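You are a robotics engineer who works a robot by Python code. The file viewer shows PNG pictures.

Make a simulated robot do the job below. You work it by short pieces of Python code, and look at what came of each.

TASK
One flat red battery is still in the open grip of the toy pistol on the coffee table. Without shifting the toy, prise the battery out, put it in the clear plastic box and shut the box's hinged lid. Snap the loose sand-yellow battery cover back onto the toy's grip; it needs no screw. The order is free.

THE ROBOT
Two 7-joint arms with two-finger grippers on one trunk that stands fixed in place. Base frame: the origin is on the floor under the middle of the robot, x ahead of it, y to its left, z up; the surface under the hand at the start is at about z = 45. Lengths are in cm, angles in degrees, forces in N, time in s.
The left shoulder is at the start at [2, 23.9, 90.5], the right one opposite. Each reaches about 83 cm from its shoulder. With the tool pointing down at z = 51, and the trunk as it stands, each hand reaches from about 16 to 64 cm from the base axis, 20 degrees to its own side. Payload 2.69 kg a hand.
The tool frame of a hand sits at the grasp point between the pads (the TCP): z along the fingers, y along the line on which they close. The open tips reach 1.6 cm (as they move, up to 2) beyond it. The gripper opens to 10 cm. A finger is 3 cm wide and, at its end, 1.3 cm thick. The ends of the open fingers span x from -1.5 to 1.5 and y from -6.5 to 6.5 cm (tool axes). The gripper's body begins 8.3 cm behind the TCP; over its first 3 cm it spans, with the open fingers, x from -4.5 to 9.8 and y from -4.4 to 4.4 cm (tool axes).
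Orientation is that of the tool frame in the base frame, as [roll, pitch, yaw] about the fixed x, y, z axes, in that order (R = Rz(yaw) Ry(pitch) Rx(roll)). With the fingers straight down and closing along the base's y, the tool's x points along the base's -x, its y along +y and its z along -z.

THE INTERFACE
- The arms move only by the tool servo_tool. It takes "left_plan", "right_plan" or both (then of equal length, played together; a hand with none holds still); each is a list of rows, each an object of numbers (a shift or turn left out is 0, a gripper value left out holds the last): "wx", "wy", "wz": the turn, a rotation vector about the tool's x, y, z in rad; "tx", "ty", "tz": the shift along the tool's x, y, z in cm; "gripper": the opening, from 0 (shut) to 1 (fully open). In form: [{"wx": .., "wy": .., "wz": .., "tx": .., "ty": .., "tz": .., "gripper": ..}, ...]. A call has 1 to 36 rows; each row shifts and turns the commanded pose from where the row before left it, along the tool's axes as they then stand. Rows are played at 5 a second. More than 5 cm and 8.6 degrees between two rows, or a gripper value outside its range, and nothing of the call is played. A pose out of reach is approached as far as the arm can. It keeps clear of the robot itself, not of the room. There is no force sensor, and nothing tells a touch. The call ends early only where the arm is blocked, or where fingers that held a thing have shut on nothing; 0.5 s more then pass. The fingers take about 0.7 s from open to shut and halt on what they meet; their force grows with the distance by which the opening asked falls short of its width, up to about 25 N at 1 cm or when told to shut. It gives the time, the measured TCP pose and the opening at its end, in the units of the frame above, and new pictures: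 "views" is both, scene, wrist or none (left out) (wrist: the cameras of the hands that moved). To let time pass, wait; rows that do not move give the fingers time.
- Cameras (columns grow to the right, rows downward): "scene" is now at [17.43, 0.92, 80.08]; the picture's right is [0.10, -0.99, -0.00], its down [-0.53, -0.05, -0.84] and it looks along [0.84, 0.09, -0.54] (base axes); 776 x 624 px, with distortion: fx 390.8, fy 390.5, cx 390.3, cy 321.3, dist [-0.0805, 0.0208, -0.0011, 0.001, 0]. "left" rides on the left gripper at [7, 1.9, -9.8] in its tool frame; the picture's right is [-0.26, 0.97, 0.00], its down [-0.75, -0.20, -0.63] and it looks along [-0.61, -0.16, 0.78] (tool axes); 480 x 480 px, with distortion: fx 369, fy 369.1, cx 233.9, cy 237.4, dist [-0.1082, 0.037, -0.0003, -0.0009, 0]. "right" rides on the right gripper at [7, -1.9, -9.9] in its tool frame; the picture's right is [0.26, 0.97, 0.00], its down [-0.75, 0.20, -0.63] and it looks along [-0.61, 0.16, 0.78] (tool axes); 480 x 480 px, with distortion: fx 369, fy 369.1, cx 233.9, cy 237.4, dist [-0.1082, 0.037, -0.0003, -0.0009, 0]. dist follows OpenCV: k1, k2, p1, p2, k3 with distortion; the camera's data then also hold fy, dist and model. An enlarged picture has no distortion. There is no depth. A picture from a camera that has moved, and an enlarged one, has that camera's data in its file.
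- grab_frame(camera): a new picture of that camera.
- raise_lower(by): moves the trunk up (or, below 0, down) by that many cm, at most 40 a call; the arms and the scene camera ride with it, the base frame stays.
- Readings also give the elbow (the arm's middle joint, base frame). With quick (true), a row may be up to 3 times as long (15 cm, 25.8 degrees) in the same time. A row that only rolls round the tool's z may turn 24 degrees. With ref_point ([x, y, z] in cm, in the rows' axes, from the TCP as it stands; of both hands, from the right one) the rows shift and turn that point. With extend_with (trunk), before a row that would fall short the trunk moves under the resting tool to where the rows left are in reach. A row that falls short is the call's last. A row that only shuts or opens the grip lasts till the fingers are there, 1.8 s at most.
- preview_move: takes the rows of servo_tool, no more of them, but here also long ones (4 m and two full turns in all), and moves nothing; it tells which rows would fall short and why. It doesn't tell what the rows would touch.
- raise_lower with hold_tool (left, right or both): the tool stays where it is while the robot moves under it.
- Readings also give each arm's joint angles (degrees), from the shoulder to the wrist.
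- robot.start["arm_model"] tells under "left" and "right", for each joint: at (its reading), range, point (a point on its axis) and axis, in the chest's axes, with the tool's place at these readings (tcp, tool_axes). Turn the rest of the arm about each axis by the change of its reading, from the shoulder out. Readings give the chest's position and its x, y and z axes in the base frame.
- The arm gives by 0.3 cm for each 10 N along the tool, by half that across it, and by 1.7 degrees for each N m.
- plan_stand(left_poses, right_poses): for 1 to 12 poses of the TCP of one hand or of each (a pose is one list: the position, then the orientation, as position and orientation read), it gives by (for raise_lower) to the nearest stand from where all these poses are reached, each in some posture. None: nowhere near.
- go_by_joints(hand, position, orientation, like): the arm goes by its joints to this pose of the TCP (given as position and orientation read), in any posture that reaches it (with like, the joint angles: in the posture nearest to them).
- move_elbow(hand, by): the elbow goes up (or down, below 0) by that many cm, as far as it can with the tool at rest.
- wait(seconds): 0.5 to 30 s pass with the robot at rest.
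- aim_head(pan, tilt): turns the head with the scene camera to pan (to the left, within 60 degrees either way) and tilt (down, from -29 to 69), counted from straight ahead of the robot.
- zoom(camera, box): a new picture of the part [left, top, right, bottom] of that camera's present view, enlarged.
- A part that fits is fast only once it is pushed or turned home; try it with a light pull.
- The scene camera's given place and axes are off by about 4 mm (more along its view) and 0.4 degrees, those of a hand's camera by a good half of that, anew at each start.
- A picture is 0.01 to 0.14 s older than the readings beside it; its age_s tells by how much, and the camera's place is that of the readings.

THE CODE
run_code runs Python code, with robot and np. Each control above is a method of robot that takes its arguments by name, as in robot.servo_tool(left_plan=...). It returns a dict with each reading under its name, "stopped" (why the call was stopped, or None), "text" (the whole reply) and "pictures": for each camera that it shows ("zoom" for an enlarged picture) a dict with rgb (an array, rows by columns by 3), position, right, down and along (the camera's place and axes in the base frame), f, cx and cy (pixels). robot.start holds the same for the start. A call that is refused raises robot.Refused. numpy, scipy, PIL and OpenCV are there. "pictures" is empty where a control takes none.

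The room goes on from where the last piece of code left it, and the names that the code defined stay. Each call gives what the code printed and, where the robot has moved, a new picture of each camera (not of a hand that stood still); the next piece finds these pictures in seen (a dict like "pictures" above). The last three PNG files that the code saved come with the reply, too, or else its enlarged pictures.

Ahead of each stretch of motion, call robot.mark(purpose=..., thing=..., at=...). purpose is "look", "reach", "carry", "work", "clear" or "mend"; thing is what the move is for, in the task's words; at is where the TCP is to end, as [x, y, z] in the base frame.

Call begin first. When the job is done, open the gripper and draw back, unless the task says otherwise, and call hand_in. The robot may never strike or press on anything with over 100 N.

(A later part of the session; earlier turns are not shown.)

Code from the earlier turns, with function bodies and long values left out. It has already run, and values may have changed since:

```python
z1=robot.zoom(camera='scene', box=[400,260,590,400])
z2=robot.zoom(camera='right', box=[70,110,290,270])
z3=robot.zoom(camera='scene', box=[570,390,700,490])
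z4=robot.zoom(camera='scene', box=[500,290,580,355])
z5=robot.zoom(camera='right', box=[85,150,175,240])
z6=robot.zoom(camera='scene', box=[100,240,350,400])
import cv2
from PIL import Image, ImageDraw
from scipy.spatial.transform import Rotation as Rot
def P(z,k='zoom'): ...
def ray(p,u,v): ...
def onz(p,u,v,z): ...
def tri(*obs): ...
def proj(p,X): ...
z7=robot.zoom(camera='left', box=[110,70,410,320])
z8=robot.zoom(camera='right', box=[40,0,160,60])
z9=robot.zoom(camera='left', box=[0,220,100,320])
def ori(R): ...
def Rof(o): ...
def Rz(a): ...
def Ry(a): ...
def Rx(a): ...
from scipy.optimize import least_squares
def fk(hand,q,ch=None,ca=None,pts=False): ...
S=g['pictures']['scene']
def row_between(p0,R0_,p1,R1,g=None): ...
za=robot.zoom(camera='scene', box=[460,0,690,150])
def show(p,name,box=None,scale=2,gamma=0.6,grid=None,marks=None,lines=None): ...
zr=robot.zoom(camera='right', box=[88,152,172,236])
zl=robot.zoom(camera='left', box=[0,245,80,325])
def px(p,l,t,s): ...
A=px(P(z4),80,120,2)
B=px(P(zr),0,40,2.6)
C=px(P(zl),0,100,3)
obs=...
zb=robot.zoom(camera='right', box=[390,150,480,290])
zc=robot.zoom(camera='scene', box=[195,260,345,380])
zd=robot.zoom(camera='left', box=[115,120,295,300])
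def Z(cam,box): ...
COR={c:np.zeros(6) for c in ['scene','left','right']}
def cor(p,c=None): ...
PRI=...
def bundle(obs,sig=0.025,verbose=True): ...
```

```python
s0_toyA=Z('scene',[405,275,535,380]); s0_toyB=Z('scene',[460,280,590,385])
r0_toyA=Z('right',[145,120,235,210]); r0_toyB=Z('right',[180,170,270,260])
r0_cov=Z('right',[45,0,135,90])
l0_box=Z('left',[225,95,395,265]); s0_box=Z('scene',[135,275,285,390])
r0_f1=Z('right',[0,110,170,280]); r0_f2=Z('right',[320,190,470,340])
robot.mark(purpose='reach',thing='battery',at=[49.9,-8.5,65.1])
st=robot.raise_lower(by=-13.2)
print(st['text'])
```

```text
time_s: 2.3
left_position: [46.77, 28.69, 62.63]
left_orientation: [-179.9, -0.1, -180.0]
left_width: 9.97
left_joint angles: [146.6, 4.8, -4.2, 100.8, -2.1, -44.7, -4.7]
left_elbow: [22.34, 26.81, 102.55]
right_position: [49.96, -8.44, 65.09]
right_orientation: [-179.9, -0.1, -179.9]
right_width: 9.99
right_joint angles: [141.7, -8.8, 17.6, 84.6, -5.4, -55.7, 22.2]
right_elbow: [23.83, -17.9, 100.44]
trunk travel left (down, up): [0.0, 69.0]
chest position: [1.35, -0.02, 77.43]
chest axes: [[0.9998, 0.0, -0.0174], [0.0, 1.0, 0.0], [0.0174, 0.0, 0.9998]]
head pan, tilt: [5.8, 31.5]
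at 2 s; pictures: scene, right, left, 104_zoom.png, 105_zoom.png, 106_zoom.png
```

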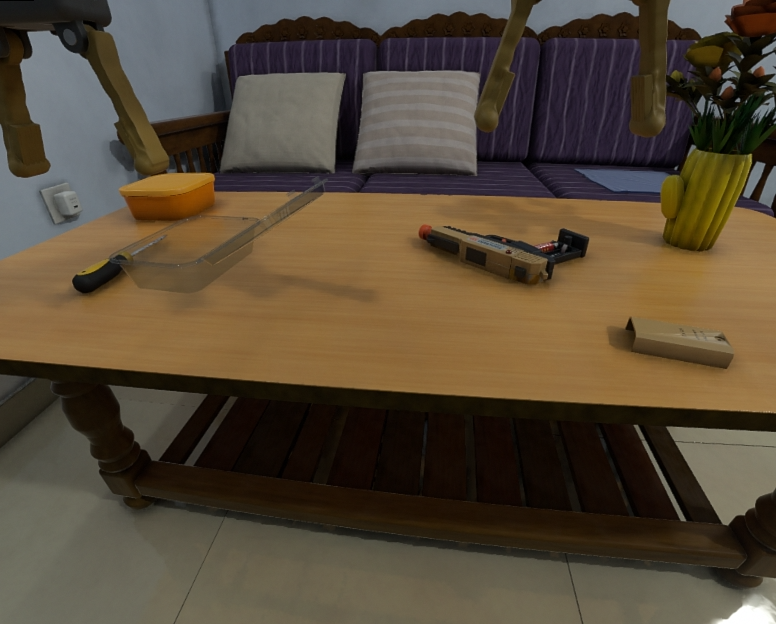

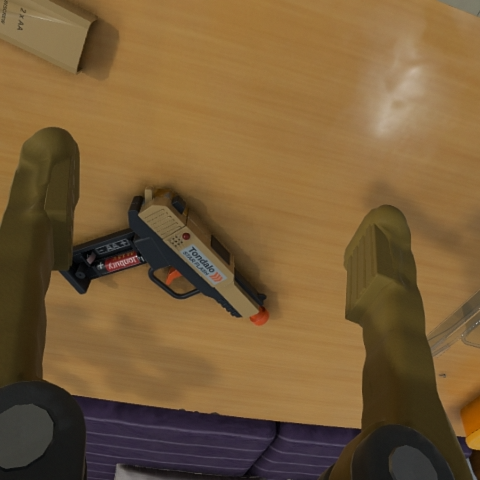

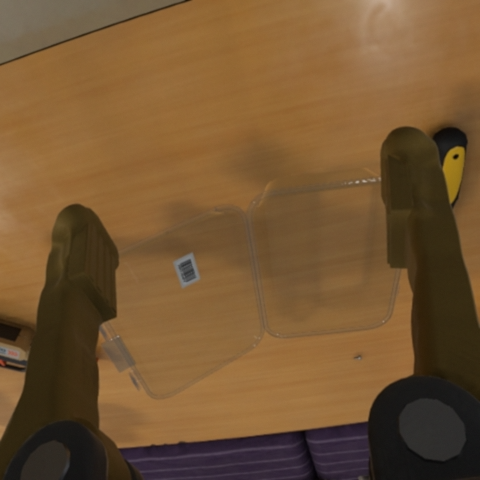

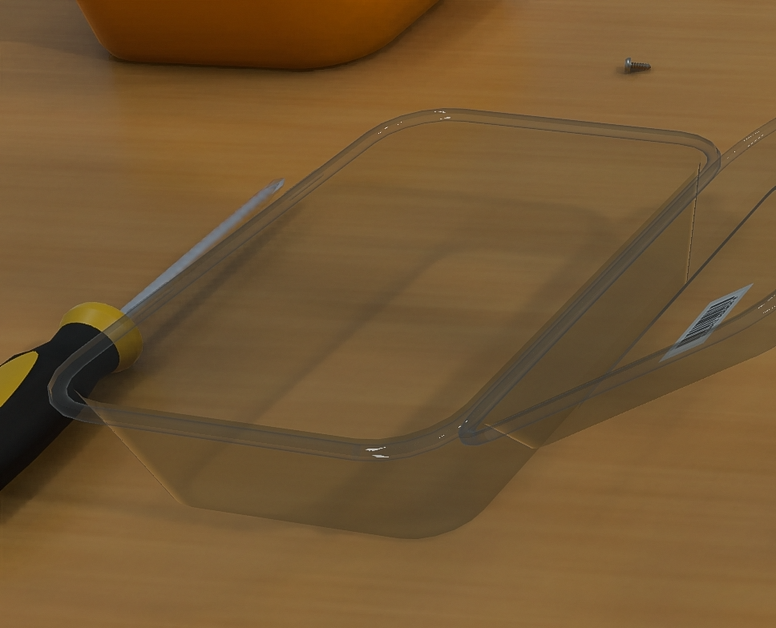

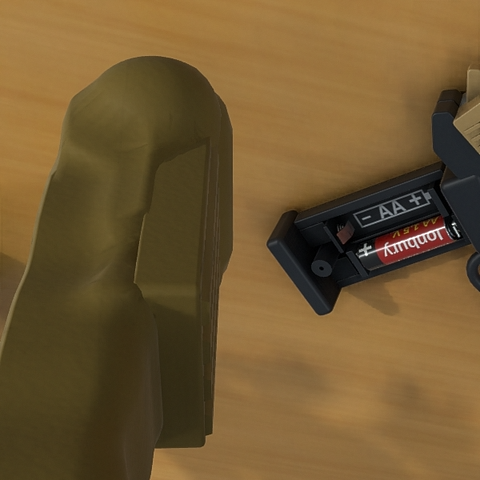

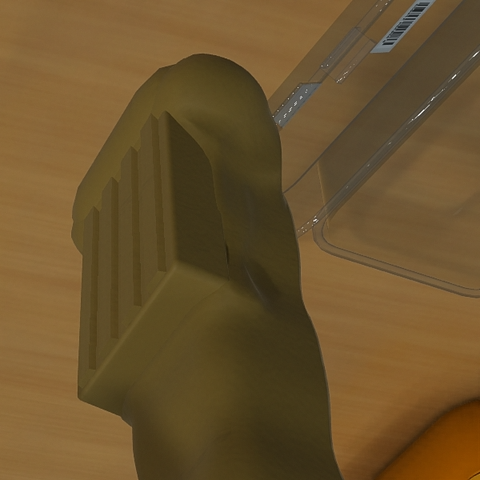

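```python
s1_grip=Z('scene',[510,215,600,288]); r1_grip=Z('right',[62,218,142,298]); s1_cov=Z('scene',[615,295,745,395])
show(s1_grip,'a',box=[100,80,720,520],scale=2,grid=50)
show(r1_grip,'b',scale=2.4,grid=50)
show(s1_cov,'c',box=[30,100,760,500],scale=1.8,grid=50)
```

```text
at 2 s; pictures: a.png, b.png, c.png
```

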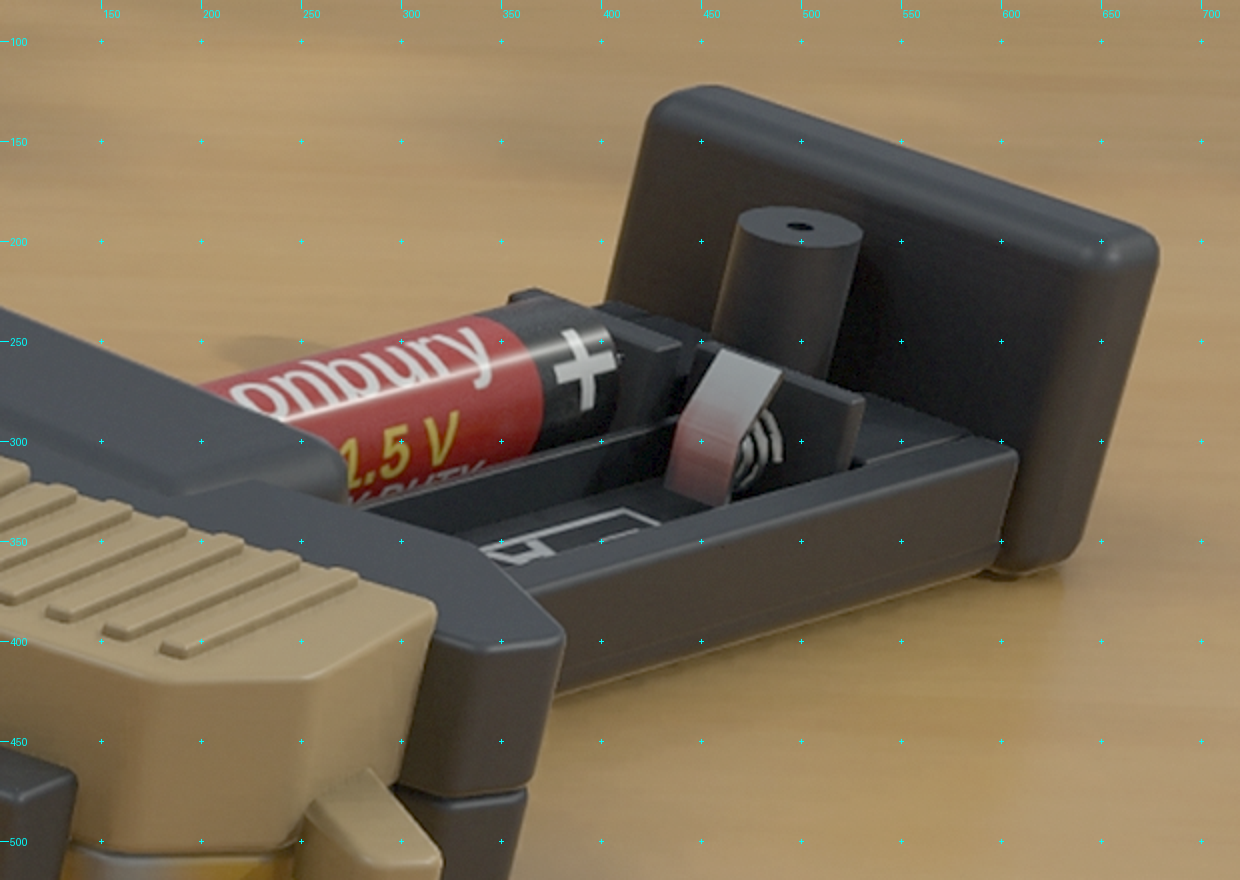

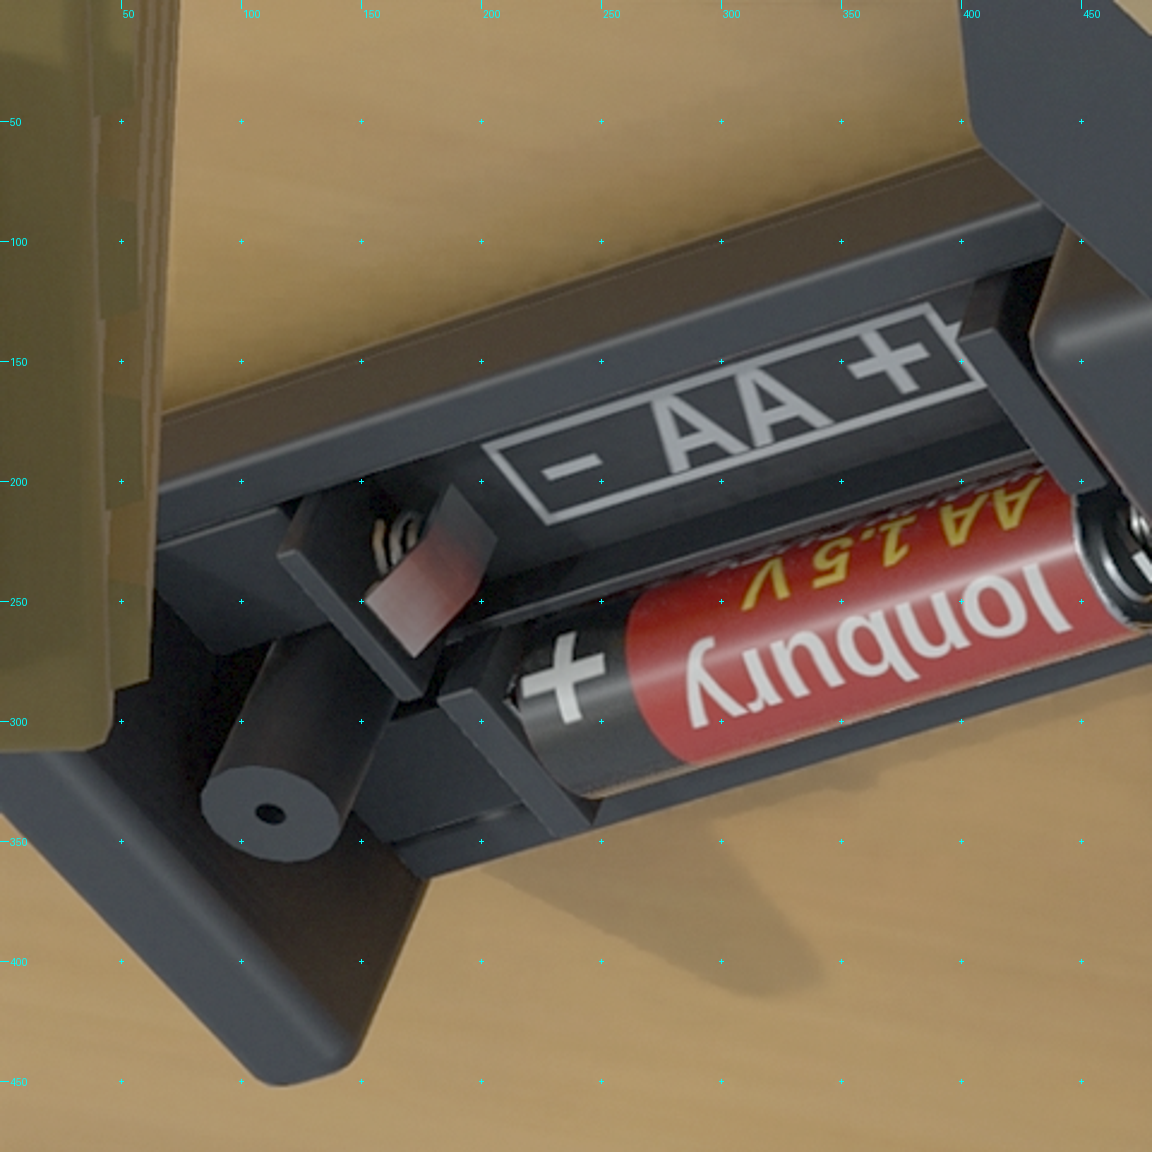

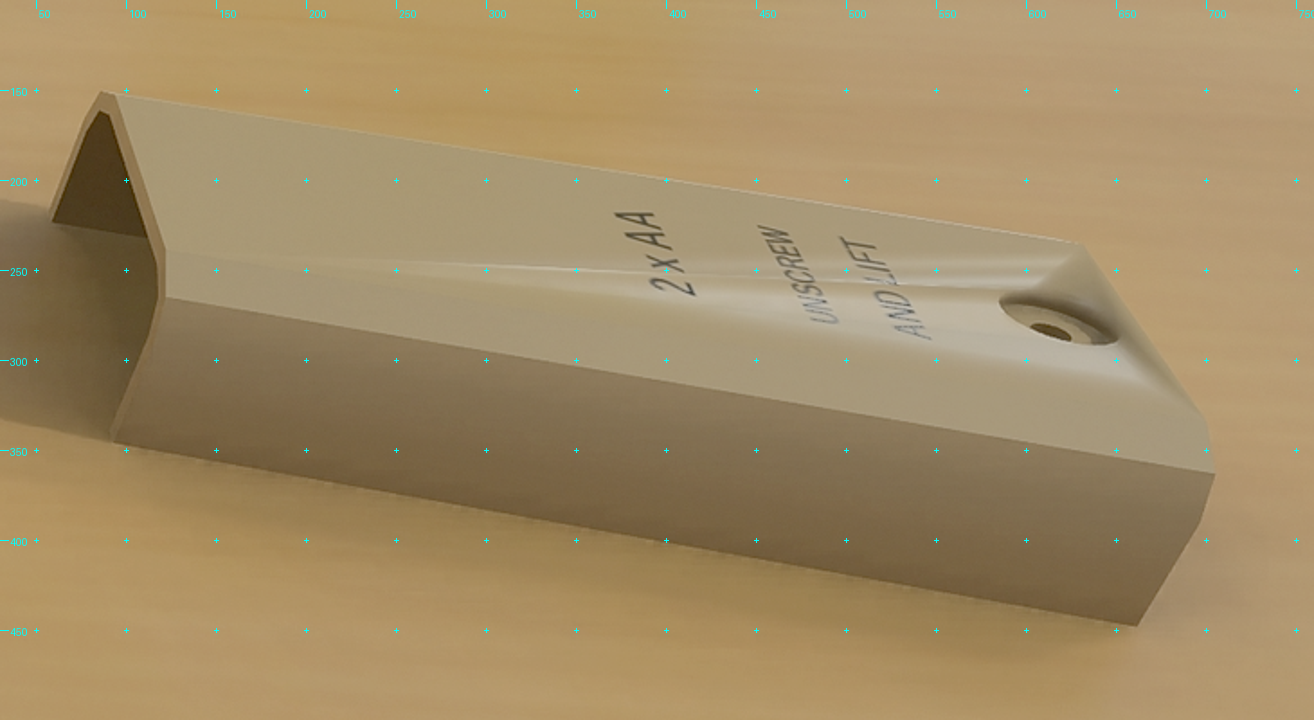

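```python
A=px(s1_grip,100,80,2);B=px(r1_grip,0,0,2.4);C=px(s1_cov,30,100,1.8)
def add(k,*o): obs.setdefault(k,[]).extend(o)
add('post',A(800,227),B(270,814))
add('ew_in_near',A(850,402),B(296,550)); add('ew_out_near',A(864,398),B(277,555))
add('ew_in_far',B(423,694)); add('ew_out_far',B(402,700))
add('bw_in_near',A(657,352),B(471,688)); add('bw_out_near',A(684,343),B(440,697))
add('bw_in_far',A(511,296),B(592,823)); add('bw_out_far',A(537,288))
add('fminus',B(573,467)); add('fplus',B(888,363)); add('fcorner',A(627,509),B(547,524))
add('nw_out',A(1016,453)); add('fw_out',B(430,877))
add('e2_in',B(959,339)); add('e2_out',B(995,329))
add('bplus',A(585,369),B(564,678))
add('cx',C(665,266)); add('cnb',C(114,442)); add('cfb',C(47,221))
add('cnb2',C(1137,626),(P(z3),603,457)); add('chole',C(1051,333),(P(z3),571,307)); add('cnt2',C(1215,473),(P(z3),633,397)); add('cnt',C(166,297),(P(z3),160,281))
X=bundle(obs)
r1_cov=Z('right',[0,0,110,110]); l1_box=Z('left',[100,150,420,420]); s1_box=Z('scene',[100,160,340,310])
show(r1_cov,'a',box=[0,0,480,400],scale=2.4,grid=50)
show(l1_box,'b',scale=2.6,grid=50,gamma=1)
show(s1_box,'c',box=[0,60,776,560],scale=1.7,grid=50,gamma=0.8)
```

```text
scene [ 0.01  0.16  0.13  0.12 -0.6   0.26] [0.16 0.17 0.2  0.11 0.16 0.11]
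left [ 0.01  0.01 -0.25  0.34  0.09  0.17] [0.15 0.14 0.21 0.16 0.13 0.13]
right [-0.01  0.03  0.02  0.9   0.85  0.72] [0.14 0.14 0.2  0.11 0.13 0.14]
post [ 72.51 -18.51  47.24] [0.2  0.16 0.18] [0.02 0.03 0.02 0.03]
ew_in_near [ 70.58 -18.59  46.41] [0.2  0.16 0.18] [0.03 0.02 0.02 0.02]
ew_out_near [ 70.65 -18.71  46.42] [0.2  0.16 0.18] [0.03 0.02 0.02 0.02]
ew_in_far [ 71.93 -17.69  46.32] [0.21 0.16 0.19] [0.01 0.02 0.03]
ew_out_far [ 72.03 -17.84  46.31] [0.21 0.16 0.19] [0.02 0.03 0.03]
bw_in_near [ 71.7  -17.31  46.39] [0.2  0.16 0.18] [0.03 0.02 0.02 0.02]
bw_out_near [ 71.79 -17.53  46.45] [0.2  0.16 0.18] [0.01 0.02 0.03 0.03]
bw_in_far [ 72.96 -16.39  46.39] [0.2  0.16 0.18] [0.03 0.05 0.01 0.02 0.06]
bw_out_far [ 73.13 -16.63  46.41] [0.2  0.16 0.18] [0.02 0.02 0.   0.04]
fminus [ 70.33 -16.93  45.25] [0.2  0.16 0.18] [0.   0.02 0.01 0.01]
fplus [ 68.73 -14.7   45.24] [0.2  0.16 0.18] [0.01 0.01 0.02]
fcorner [ 70.96 -17.09  45.25] [0.2  0.16 0.18] [0.01 0.01 0.01 0.05 0.02]
nw_out [ 71.14 -20.24  45.78] [0.2  0.16 0.18] [0.03 0.01 0.02]
nw_in [ 71.5  -19.98  45.78] [0.21 0.17 0.19] [0.01 0.01]
fw_out [ 74.52 -17.75  45.75] [0.2  0.17 0.18] [0.04 0.01 0.01 0.06]
e2_in [ 67.39 -14.06  46.4 ] [0.2  0.15 0.18] [0.01 0.02 0.01]
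e2_out [ 67.27 -13.83  46.35] [0.2  0.15 0.18] [0.01 0.01 0.02]
bplus [ 71.51 -16.68  46.31] [0.2  0.16 0.18] [0.03 0.02 0.05 0.02 0.03]
led [64.06 -8.59 47.98] [0.18 0.15 0.17] [0.04 0.01 0.07]
screw [84.88 35.95 44.59] [0.26 0.2  0.2 ] [0. 0.]
dh [55.43 44.07 47.32] [0.21 0.19 0.24] [0.01 0.01]
barcode [58.24 21.8  50.96] [0.18 0.14 0.2 ] [0.18 0.   0.18]
cx [ 49.06 -23.02  46.58] [0.19 0.15 0.18] [0.03 0.03 0.02]
cnb [ 48.26 -18.35  44.81] [0.18 0.14 0.18] [0.02 0.02 0.01]
cfb [ 52.23 -19.33  44.76] [0.18 0.14 0.18] [0.03 0.01 0.04]
cnb2 [ 46.18 -26.13  44.87] [0.22 0.17 0.2 ] [0.02 0.02]
chole [ 48.41 -26.05  46.48] [0.22 0.17 0.19] [0.02 0.02]
cnt2 [ 46.29 -26.11  46.49] [0.21 0.17 0.19] [0.02 0.02]
cnt [ 48.27 -18.3   46.49] [0.21 0.16 0.2 ] [0. 0.]
at 2 s; pictures: a.png, b.png, c.png
```

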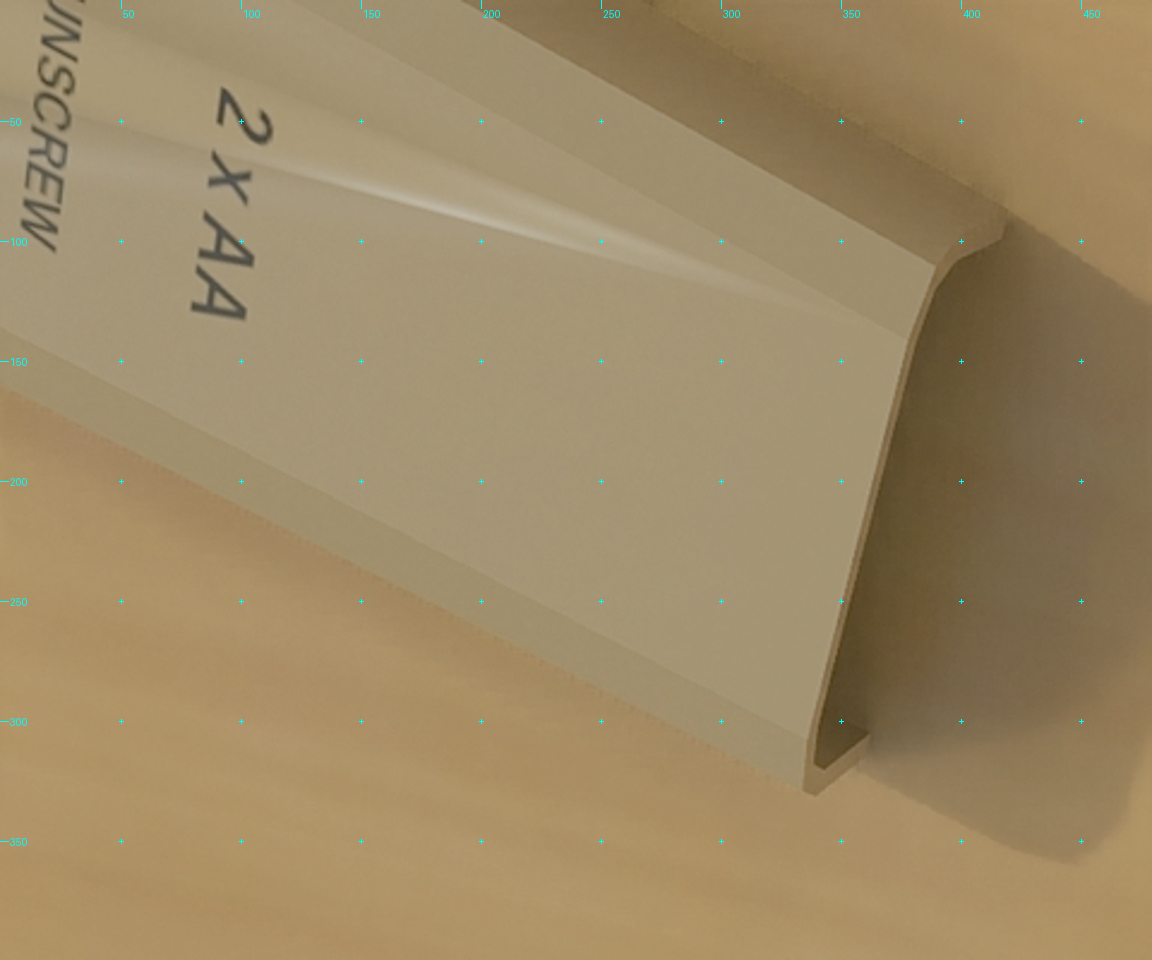

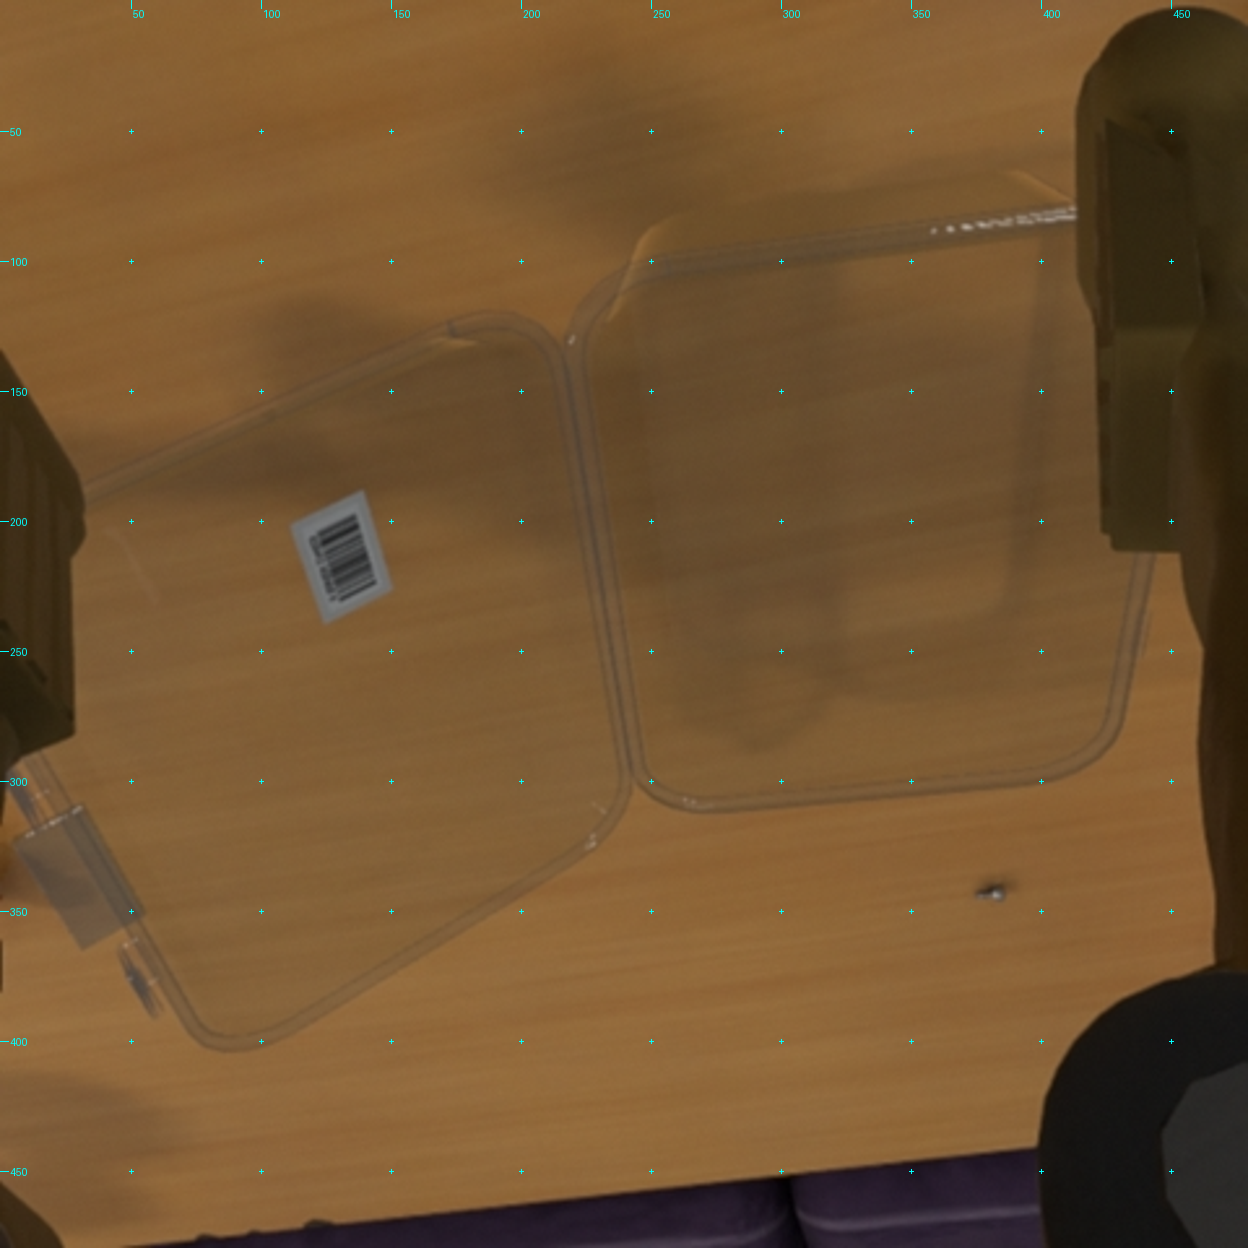

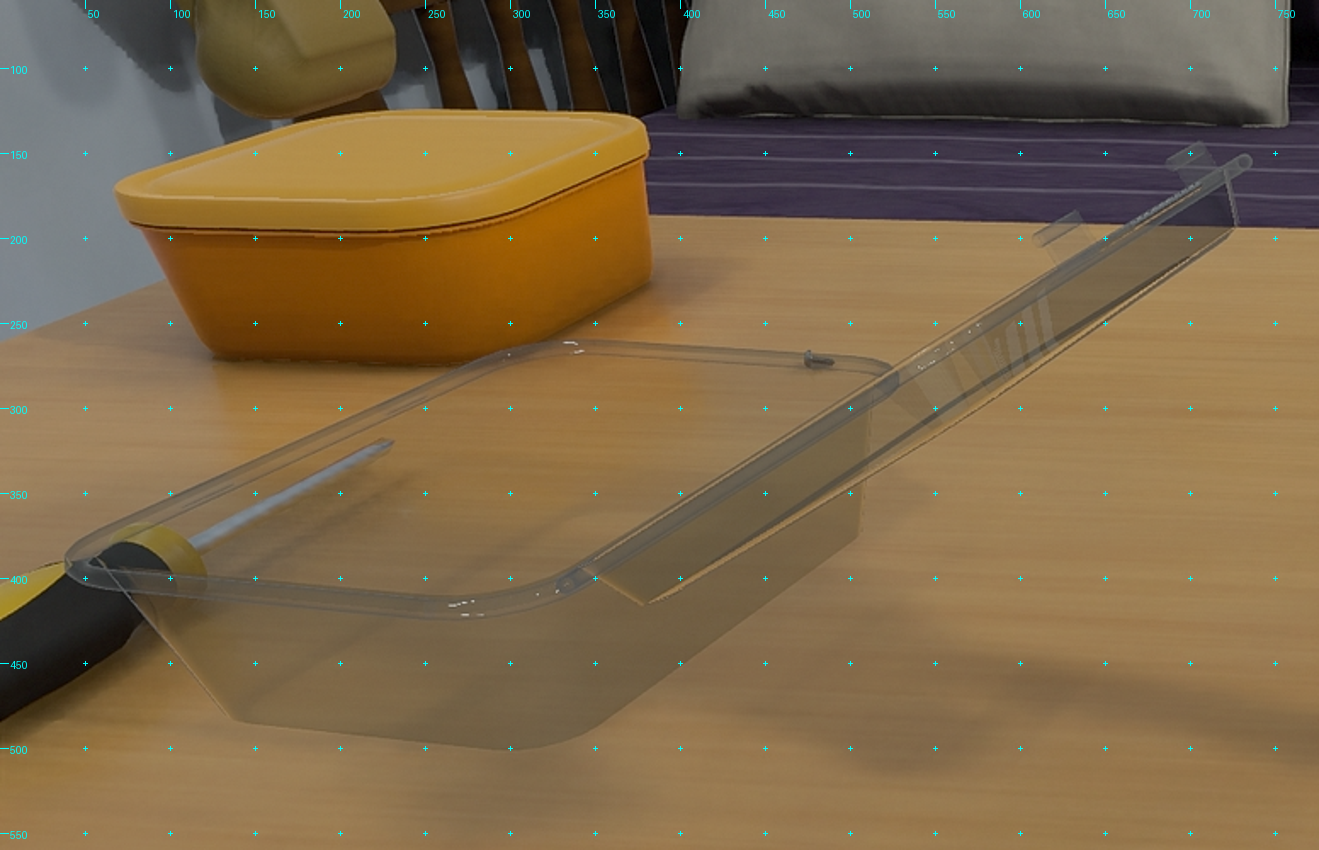

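```python
from scipy.sparse import lil_matrix
VIEW={}
def vkey(p): return (p['cam'],)+tuple(np.round(p['position'],2))
def cor(p):
    c=COR[p['cam']]+VIEW.get(vkey(p),np.zeros(6))
    M=np.stack([p['right'],p['down'],p['along']],1)
    M2=M@Rot.from_rotvec(np.radians(c[3:])).as_matrix()
    q=dict(p); q['position']=np.array(p['position'])+M@c[:3]; q['right'],q['down'],q['along']=M2.T
    return q
def bundle(obs,sig=0.025,verbose=True,vs=(0.06,0.06),only=None):
    keys=[k for k in obs if len(obs[k])>1]; cams=list(COR); views=[]
    X0=np.array([tri(*obs[k])[0] for k in keys]); O=[]
    for i,k in enumerate(keys):
        for p,u,v in obs[k]:
            if vkey(p) not in views: views.append(vkey(p))
            o,d=ray(p,u,v); M=np.stack([p['right'],p['down'],p['along']],1); dc=np.linalg.solve(M,d)
            O.append((i,cams.index(p['cam']),o,M,dc[:2]/dc[2],views.index(vkey(p))))
    I,Ci,Po,Ms,XY,Vi=[np.array([o[j] for o in O]) for j in range(6)]
    nv=len(views); n0=18+6*nv
    VP=np.array([[vs[0]*(2 if v[0]=='scene' else 1)]*3+[vs[1]]*3 for v in views])
    def res(x):
        c=x[:18].reshape(3,6);w=x[18:n0].reshape(nv,6);X=x[n0:].reshape(-1,3)
        cc=c[Ci]+w[Vi]
        Rc=Rot.from_rotvec(np.radians(cc[:,3:])).as_matrix()
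        Y=np.einsum('nji,nj->ni',Ms,X[I]-Po)-cc[:,:3]
        Y=np.einsum('nji,nj->ni',Rc,Y)
        r=(Y[:,:2]-XY*Y[:,2:])/sig*(D0/Y[:,2])[:,None]
        r=r/(1+(r/2.5)**2)**0.25
        return np.concatenate([r.ravel()]+[c[j]/PRI[cams[j]] for j in range(3)]+[(w/VP).ravel()])
    D0=np.einsum('nji,nj->ni',Ms,X0[I]-Po)[:,2]
    s=least_squares(res,np.concatenate([np.zeros(n0),X0.ravel()]))
    cov=np.linalg.inv(s.jac.T@s.jac); sd=np.sqrt(np.diag(cov))
    for j,c in enumerate(cams): COR[c]=s.x[6*j:6*j+6]; print(c,COR[c],sd[6*j:6*j+6])
    for j,v in enumerate(views):
        VIEW[v]=s.x[18+6*j:24+6*j]
        if verbose: print('  view',v[0],np.array(v[1:]),VIEW[v])
    X=dict(zip(keys,s.x[n0:].reshape(-1,3))); r=res(s.x)[:2*len(O)].reshape(-1,2)*sig
    for i,k in enumerate(keys):
        if (only is None and verbose) or (only and k in only): print(k,X[k],sd[n0+3*i:n0+3+3*i],np.linalg.norm(r[I==i],axis=1))
    return X
A=px(r1_cov,0,0,2.4);B=px(l1_box,0,0,2.6);C=px(s1_box,0,60,1.7)
add('cx',A(230,177)); add('cnb',A(1007,216)); add('cfb',A(862,763)); add('cnt',A(937,266))
obs['screw']=[(s0_box,628,66),(P(z7),360,382),B(997,892),C(810,358)]
obs['barcode']=[(P(zc),400,388),(P(zd),225,176),(P(zb),335,156),B(342,557)]
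X=bundle(obs)
```

```text
scene [ 0.01  0.02  0.18  0.33 -0.24 -0.01] [0.16 0.18 0.21 0.15 0.13 0.13]
left [-0.05  0.13  0.03 -0.03  0.01 -0.15] [0.15 0.13 0.19 0.12 0.13 0.12]
right [ 0.1  -0.1  -0.03  0.07 -0.01  0.16] [0.14 0.13 0.19 0.13 0.13 0.11]
  view scene [17.43  0.92 80.08] [ 0.   -0.05 -0.    0.04 -0.01  0.03]
  view right [ 43.09 -10.23  88.29] [ 0.05 -0.02  0.    0.05  0.06 -0.01]
  view scene [17.21  0.92 66.93] [ 0.    0.06  0.01 -0.02  0.   -0.03]
  view right [ 43.02 -10.26  74.95] [-0.03  0.01 -0.   -0.04 -0.06  0.03]
  view left [39.6  30.6  85.48] [ 0.    0.05 -0.01 -0.07  0.    0.03]
  view left [39.62 30.65 72.42] [-0.01 -0.03  0.01  0.06  0.   -0.05]
post [ 73.39 -19.08  47.4 ] [0.23 0.19 0.23] [0.01 0.01 0.01 0.01]
ew_in_near [ 71.43 -19.15  46.55] [0.22 0.19 0.23] [0.01 0.01 0.02 0.01]
ew_out_near [ 71.51 -19.28  46.56] [0.22 0.19 0.23] [0.01 0.   0.01 0.02]
ew_in_far [ 72.76 -18.25  46.51] [0.23 0.19 0.23] [0.01 0.01 0.01]
ew_out_far [ 72.87 -18.4   46.5 ] [0.23 0.19 0.23] [0.01 0.01 0.01]
bw_in_near [ 72.58 -17.87  46.52] [0.22 0.19 0.23] [0.01 0.01 0.01 0.01]
bw_out_near [ 72.67 -18.09  46.59] [0.22 0.19 0.23] [0.01 0.01 0.01 0.  ]
bw_in_far [ 73.84 -16.94  46.54] [0.22 0.19 0.23] [0.01 0.03 0.02 0.01 0.02]
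bw_out_far [ 74.   -17.18  46.56] [0.23 0.19 0.23] [0.01 0.03 0.   0.01]
fminus [ 71.18 -17.48  45.39] [0.22 0.19 0.23] [0.01 0.   0.   0.01]
fplus [ 69.5  -15.22  45.4 ] [0.21 0.18 0.23] [0.01 0.01 0.01]
fcorner [ 71.84 -17.66  45.37] [0.22 0.19 0.23] [0.01 0.02 0.01 0.02 0.01]
nw_out [ 72.02 -20.83  45.92] [0.22 0.19 0.23] [0.02 0.01 0.01]
nw_in [ 72.35 -20.57  45.96] [0.23 0.2  0.24] [0. 0.]
fw_out [ 75.45 -18.33  45.91] [0.23 0.19 0.23] [0.04 0.   0.02 0.01]
e2_in [ 68.08 -14.54  46.59] [0.21 0.17 0.22] [0.01 0.02 0.01]
e2_out [ 67.97 -14.31  46.54] [0.21 0.17 0.22] [0.   0.01 0.01]
bplus [ 72.37 -17.22  46.45] [0.22 0.18 0.23] [0.02 0.01 0.05 0.02 0.01]
led [64.74 -9.02 48.09] [0.19 0.16 0.21] [0.06 0.03 0.02]
screw [85.29 35.87 44.9 ] [0.27 0.2  0.25] [0.01 0.04 0.02 0.02]
dh [55.81 43.69 47.44] [0.19 0.2  0.23] [0.01 0.01]
barcode [58.82 21.51 50.88] [0.18 0.14 0.2 ] [0.   0.02 0.   0.02]
cx [ 49.62 -23.55  46.68] [0.18 0.19 0.21] [0.02 0.03 0.02 0.02]
cnb [ 48.86 -18.86  44.81] [0.17 0.18 0.21] [0.01 0.01 0.01 0.01]
cfb [ 52.91 -19.89  44.78] [0.18 0.18 0.22] [0.02 0.04 0.03 0.11]
cnb2 [ 46.76 -26.77  44.9 ] [0.21 0.22 0.24] [0.01 0.01]
chole [ 49.01 -26.67  46.54] [0.21 0.22 0.23] [0. 0.]
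cnt2 [ 46.85 -26.73  46.55] [0.2  0.22 0.23] [0. 0.]
cnt [ 48.97 -18.86  46.44] [0.17 0.18 0.21] [0.01 0.   0.  ]
at 2 s; pictures: none, as the robot has not moved
```

```python
def ortho(p,o,e1,e2,r1,r2,s=50,gamma=0.6,step=1):
    a=np.arange(r1[0],r1[1],1/s); b=np.arange(r2[1],r2[0],-1/s)
    AA,BB=np.meshgrid(a,b); W=np.array(o)+AA[...,None]*np.array(e1)+BB[...,None]*np.array(e2)
    q=cor(p); Y=W.reshape(-1,3)-q['position']
    if q.get('dist') is None:
        zz=Y@q['along']; uv=np.stack([q['f']*(Y@q['right'])/zz+q['cx'],q['f']*(Y@q['down'])/zz+q['cy']],1)
    else: uv=proj(q,W.reshape(-1,3))
    uv=uv.reshape(AA.shape+(2,)).astype(np.float32)
    im=cv2.remap(p['rgb'],uv[...,0],uv[...,1],cv2.INTER_CUBIC)
    I=Image.fromarray(((im/255.)**gamma*255).astype(np.uint8)); d=ImageDraw.Draw(I)
    for x in np.arange(np.ceil(r1[0]),r1[1],step):
        d.text(((x-r1[0])*s+2,2),'%g'%x,fill=(0,255,255))
        for y in np.arange(np.ceil(r2[0]),r2[1],step):
            u,v=(x-r1[0])*s,(r2[1]-y)*s; d.line([u-2,v,u+2,v],fill=(0,255,255)); d.line([u,v-2,u,v+2],fill=(0,255,255))
    for y in np.arange(np.ceil(r2[0]),r2[1],step): d.text((2,(r2[1]-y)*s-10),'%g'%y,fill=(0,255,255))
    return I
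AZ=-53.8; U=Rz(AZ)[:,0]; V=Rz(AZ)[:,1]; EZ=np.array([0,0,1.]); EX=np.array([1.,0,0]); EY=np.array([0,1.,0])
T0=np.array([X['post'][0],X['post'][1],45.93])
def toT(x): return Rz(AZ).T@(np.array(x)-T0)
def frT(*x): return T0+Rz(AZ)@np.array(x,float)
for k in list(X)[:19]: print(k,toT(X[k]))
r1_toy=Z('right',[120,180,275,335])
ortho(r1_toy,[0,0,47.85],EX,EY,(60,80),(-20,4),s=45).save('a.png')
ortho(P(z2),T0+EZ*1.9,U,V,(-14,2),(-6,16),s=50).save('b.png')
ortho(P(z7),[0,0,48.8],EX,EY,(50,76),(10,46),s=30,gamma=1,step=2).save('c.png')
```

```text
post [0.   0.   1.47]
ew_in_near [-1.1  -1.62  0.62]
ew_out_near [-0.95 -1.64  0.63]
ew_in_far [-1.04 -0.02  0.58]
ew_out_far [-0.86 -0.02  0.57]
bw_in_near [-1.46  0.06  0.59]
bw_out_near [-1.23  0.    0.66]
bw_in_far [-1.47  1.63  0.61]
bw_out_far [-1.18  1.62  0.63]
fminus [-2.59 -0.84 -0.54]
fplus [-5.42 -0.86 -0.53]
fcorner [-2.07 -0.42 -0.56]
nw_out [ 0.6  -2.15 -0.01]
nw_in [ 0.59 -1.72  0.03]
fw_out [ 0.61  2.1  -0.02]
e2_in [-6.8  -1.6   0.66]
e2_out [-7.06 -1.56  0.61]
bplus [-2.1   0.27  0.52]
led [-13.23  -1.04   2.16]
at 2 s; pictures: a.png, b.png, c.png
```

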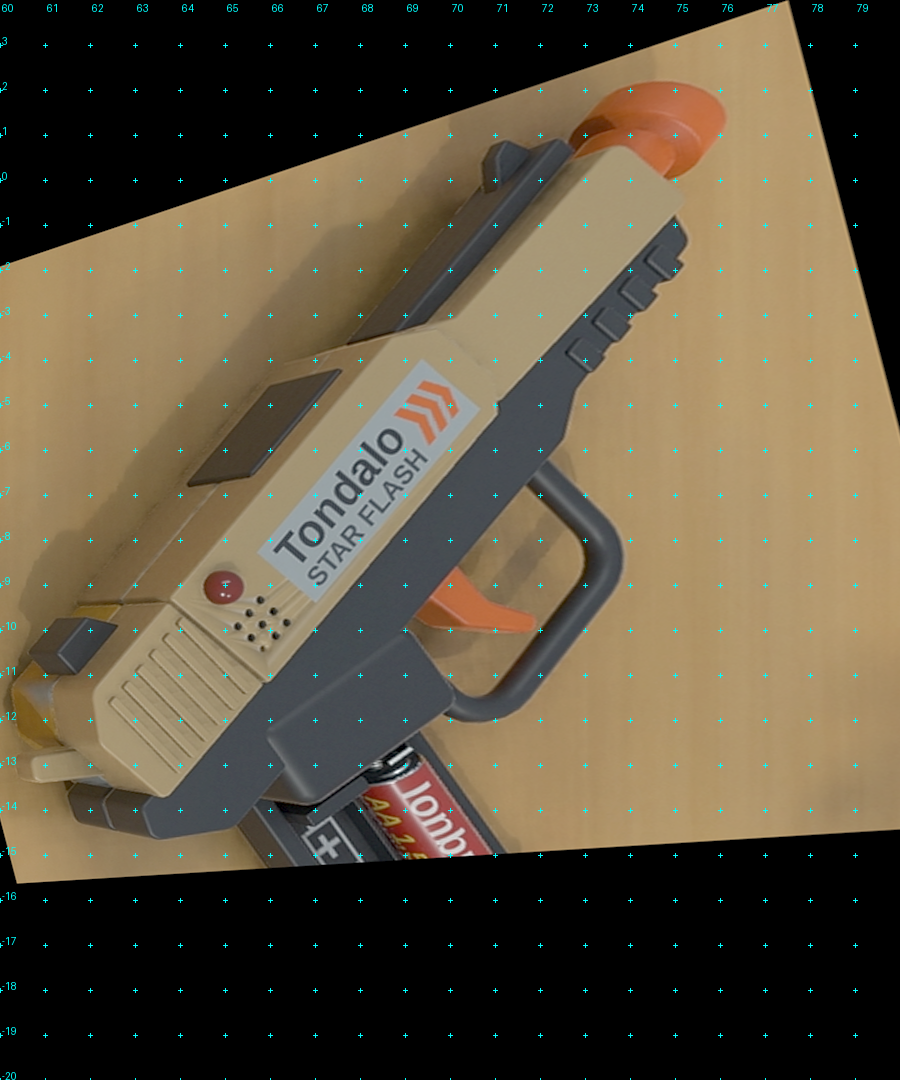

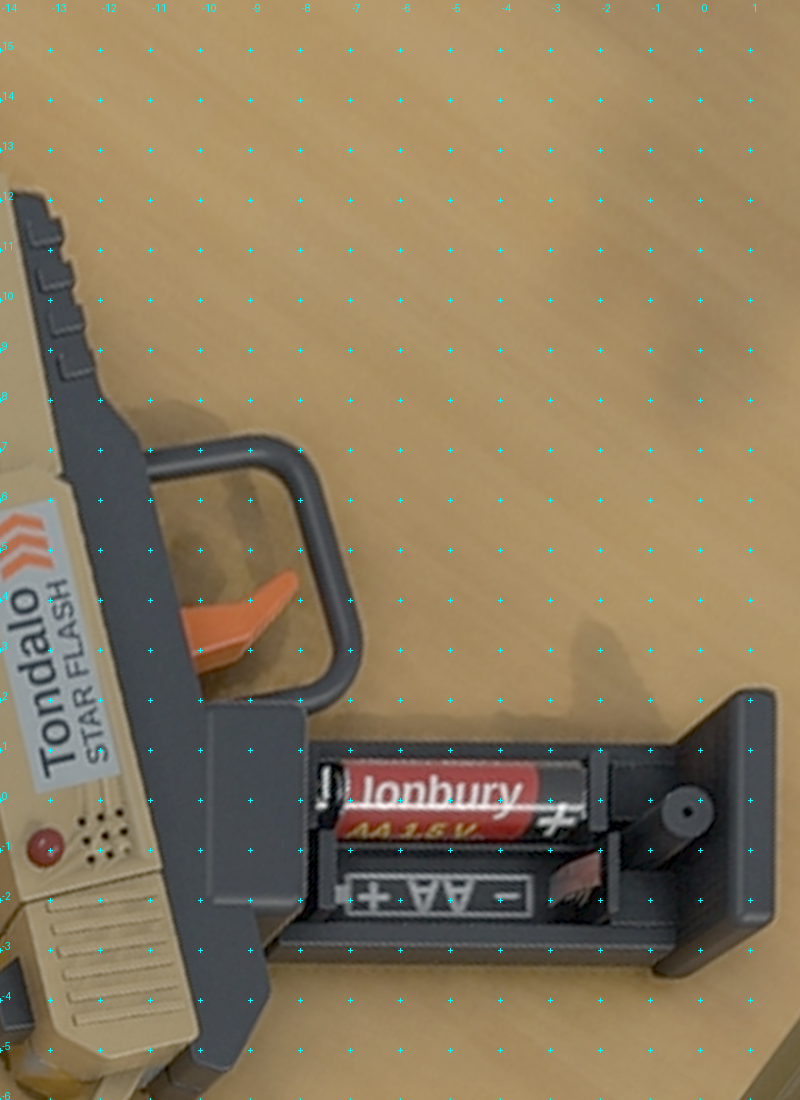

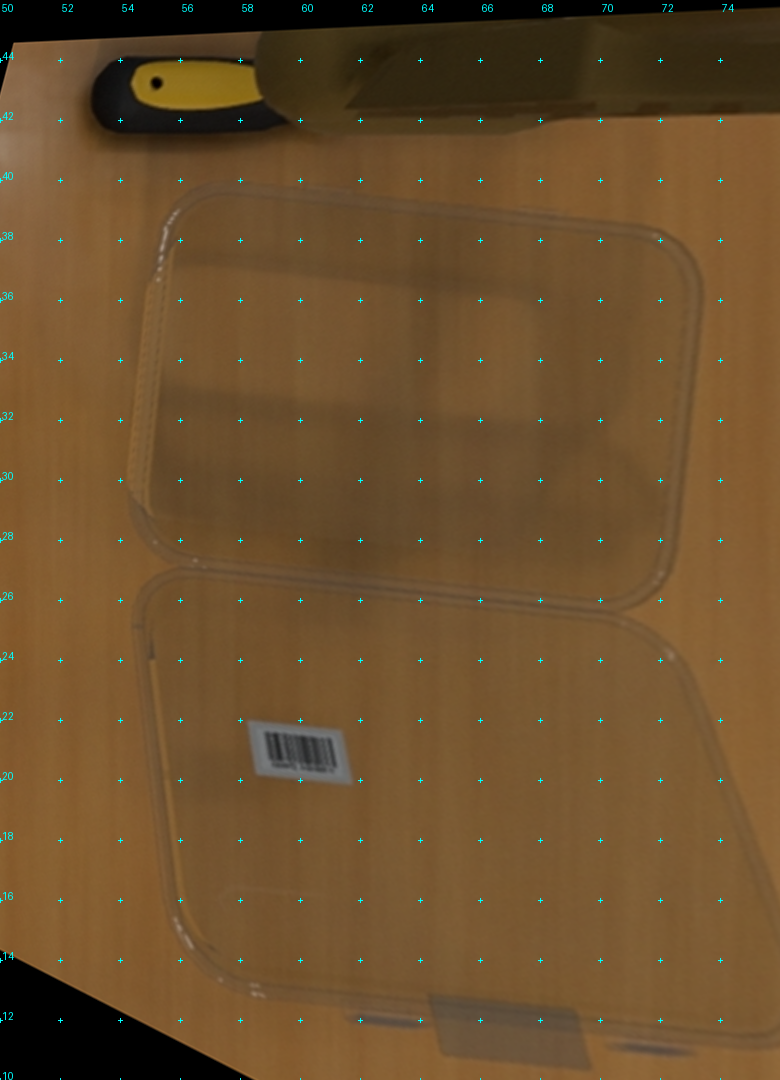

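```python
def rrect(L,W,r,n=8):
    pts=[]
    for cx,cy,a0 in [(L/2-r,W-r,0),(-L/2+r,W-r,90),(-L/2+r,r,180),(L/2-r,r,270)]:
        for a in np.radians(np.linspace(a0,a0+90,n)): pts.append([cx+r*np.cos(a),cy+r*np.sin(a),0])
    pts.append(pts[0]); return np.array(pts)
def boxmodel(b):
    x,y,z,az,L,W,ang=b; H=np.array([x,y,z]); rr=rrect(L,W,2.2)+[0,0.2,0]
    return H+rr@Rz(az).T, H+rr@(Rz(az)@Rx(ang)).T
def segd(uv,q):
    a=uv[:-1];b=uv[1:];t=np.clip(((q-a)*(b-a)).sum(1)/(((b-a)**2).sum(1)+1e-9),0,1); return np.min(np.linalg.norm(a+t[:,None]*(b-a)-q,axis=1))
rim=[B(750,258),B(950,232),B(592,480),B(620,680),B(780,802),B(1000,780),B(1135,620),C(200,495),C(400,403),C(700,354),C(200,588),C(380,604),
     (s0_box,200,430),(s0_box,320,446),(s0_box,180,280),(s0_box,330,168),(s0_box,520,121),(s0_box,640,133),(P(z7),394,200),(P(z7),389,280),(P(z7),300,326),(P(z7),300,125)]
lid=[B(150,468),B(350,375),B(500,905),B(330,1010),B(170,985),(P(zd),170,82),(P(zd),62,235),(P(zd),135,425),(P(zd),270,417),(P(zc),300,450),(P(zc),560,135),(P(zc),660,87),(P(zc),540,300),C(700,500),C(1000,312),C(1240,163)]
def rb(b):
    m1,m2=boxmodel(b); out=[]
    for m,pts in((m1,rim),(m2,lid)):
        for p,u,v in pts: out.append(segd(proj(cor(p),m),np.array([u,v]))/p['f']*50)
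    return out
s=least_squares(rb,[63,26.4,48.8,-5.5,18,12.3,145]); BOX=s.x; print(BOX,np.array(rb(BOX)))
m1,m2=boxmodel(BOX); print(m2.min(0),m2.max(0))
show(cor(P(z6)),'a',scale=1.4,gamma=1,lines=[m1,m2]); show(cor(P(z7)),'b',scale=2,gamma=1,lines=[m1,m2])
print('vase',tri((cor(dict(S,cam='scene')),662,318),(cor(dict(seen['scene'],cam='scene')),688,246)))
print('rose',tri((cor(dict(S,cam='scene')),674,153),(cor(dict(seen['scene'],cam='scene')),705,50)))
```

```text
[ 63.09  26.39  49.1   -5.98  17.76  12.52 148.85] [0.02 0.02 0.05 0.1  0.03 0.04 0.13 0.06 0.05 0.1  0.06 0.03 0.01 0.04
 0.04 0.03 0.03 0.02 0.11 0.03 0.12 0.17 0.03 0.03 0.15 0.1  0.06 0.16
 0.03 0.06 0.08 0.06 0.11 0.01 0.03 0.13 0.05 0.06]
[53.32 14.86 49.2 ] [71.71 26.92 55.68]
vase (array([ 79.02, -40.48,  44.89]), [0.15, 0.15])
rose (array([ 83.35, -35.35,  71.39]), [0.11, 0.11])
at 2 s; pictures: a.png, b.png
```

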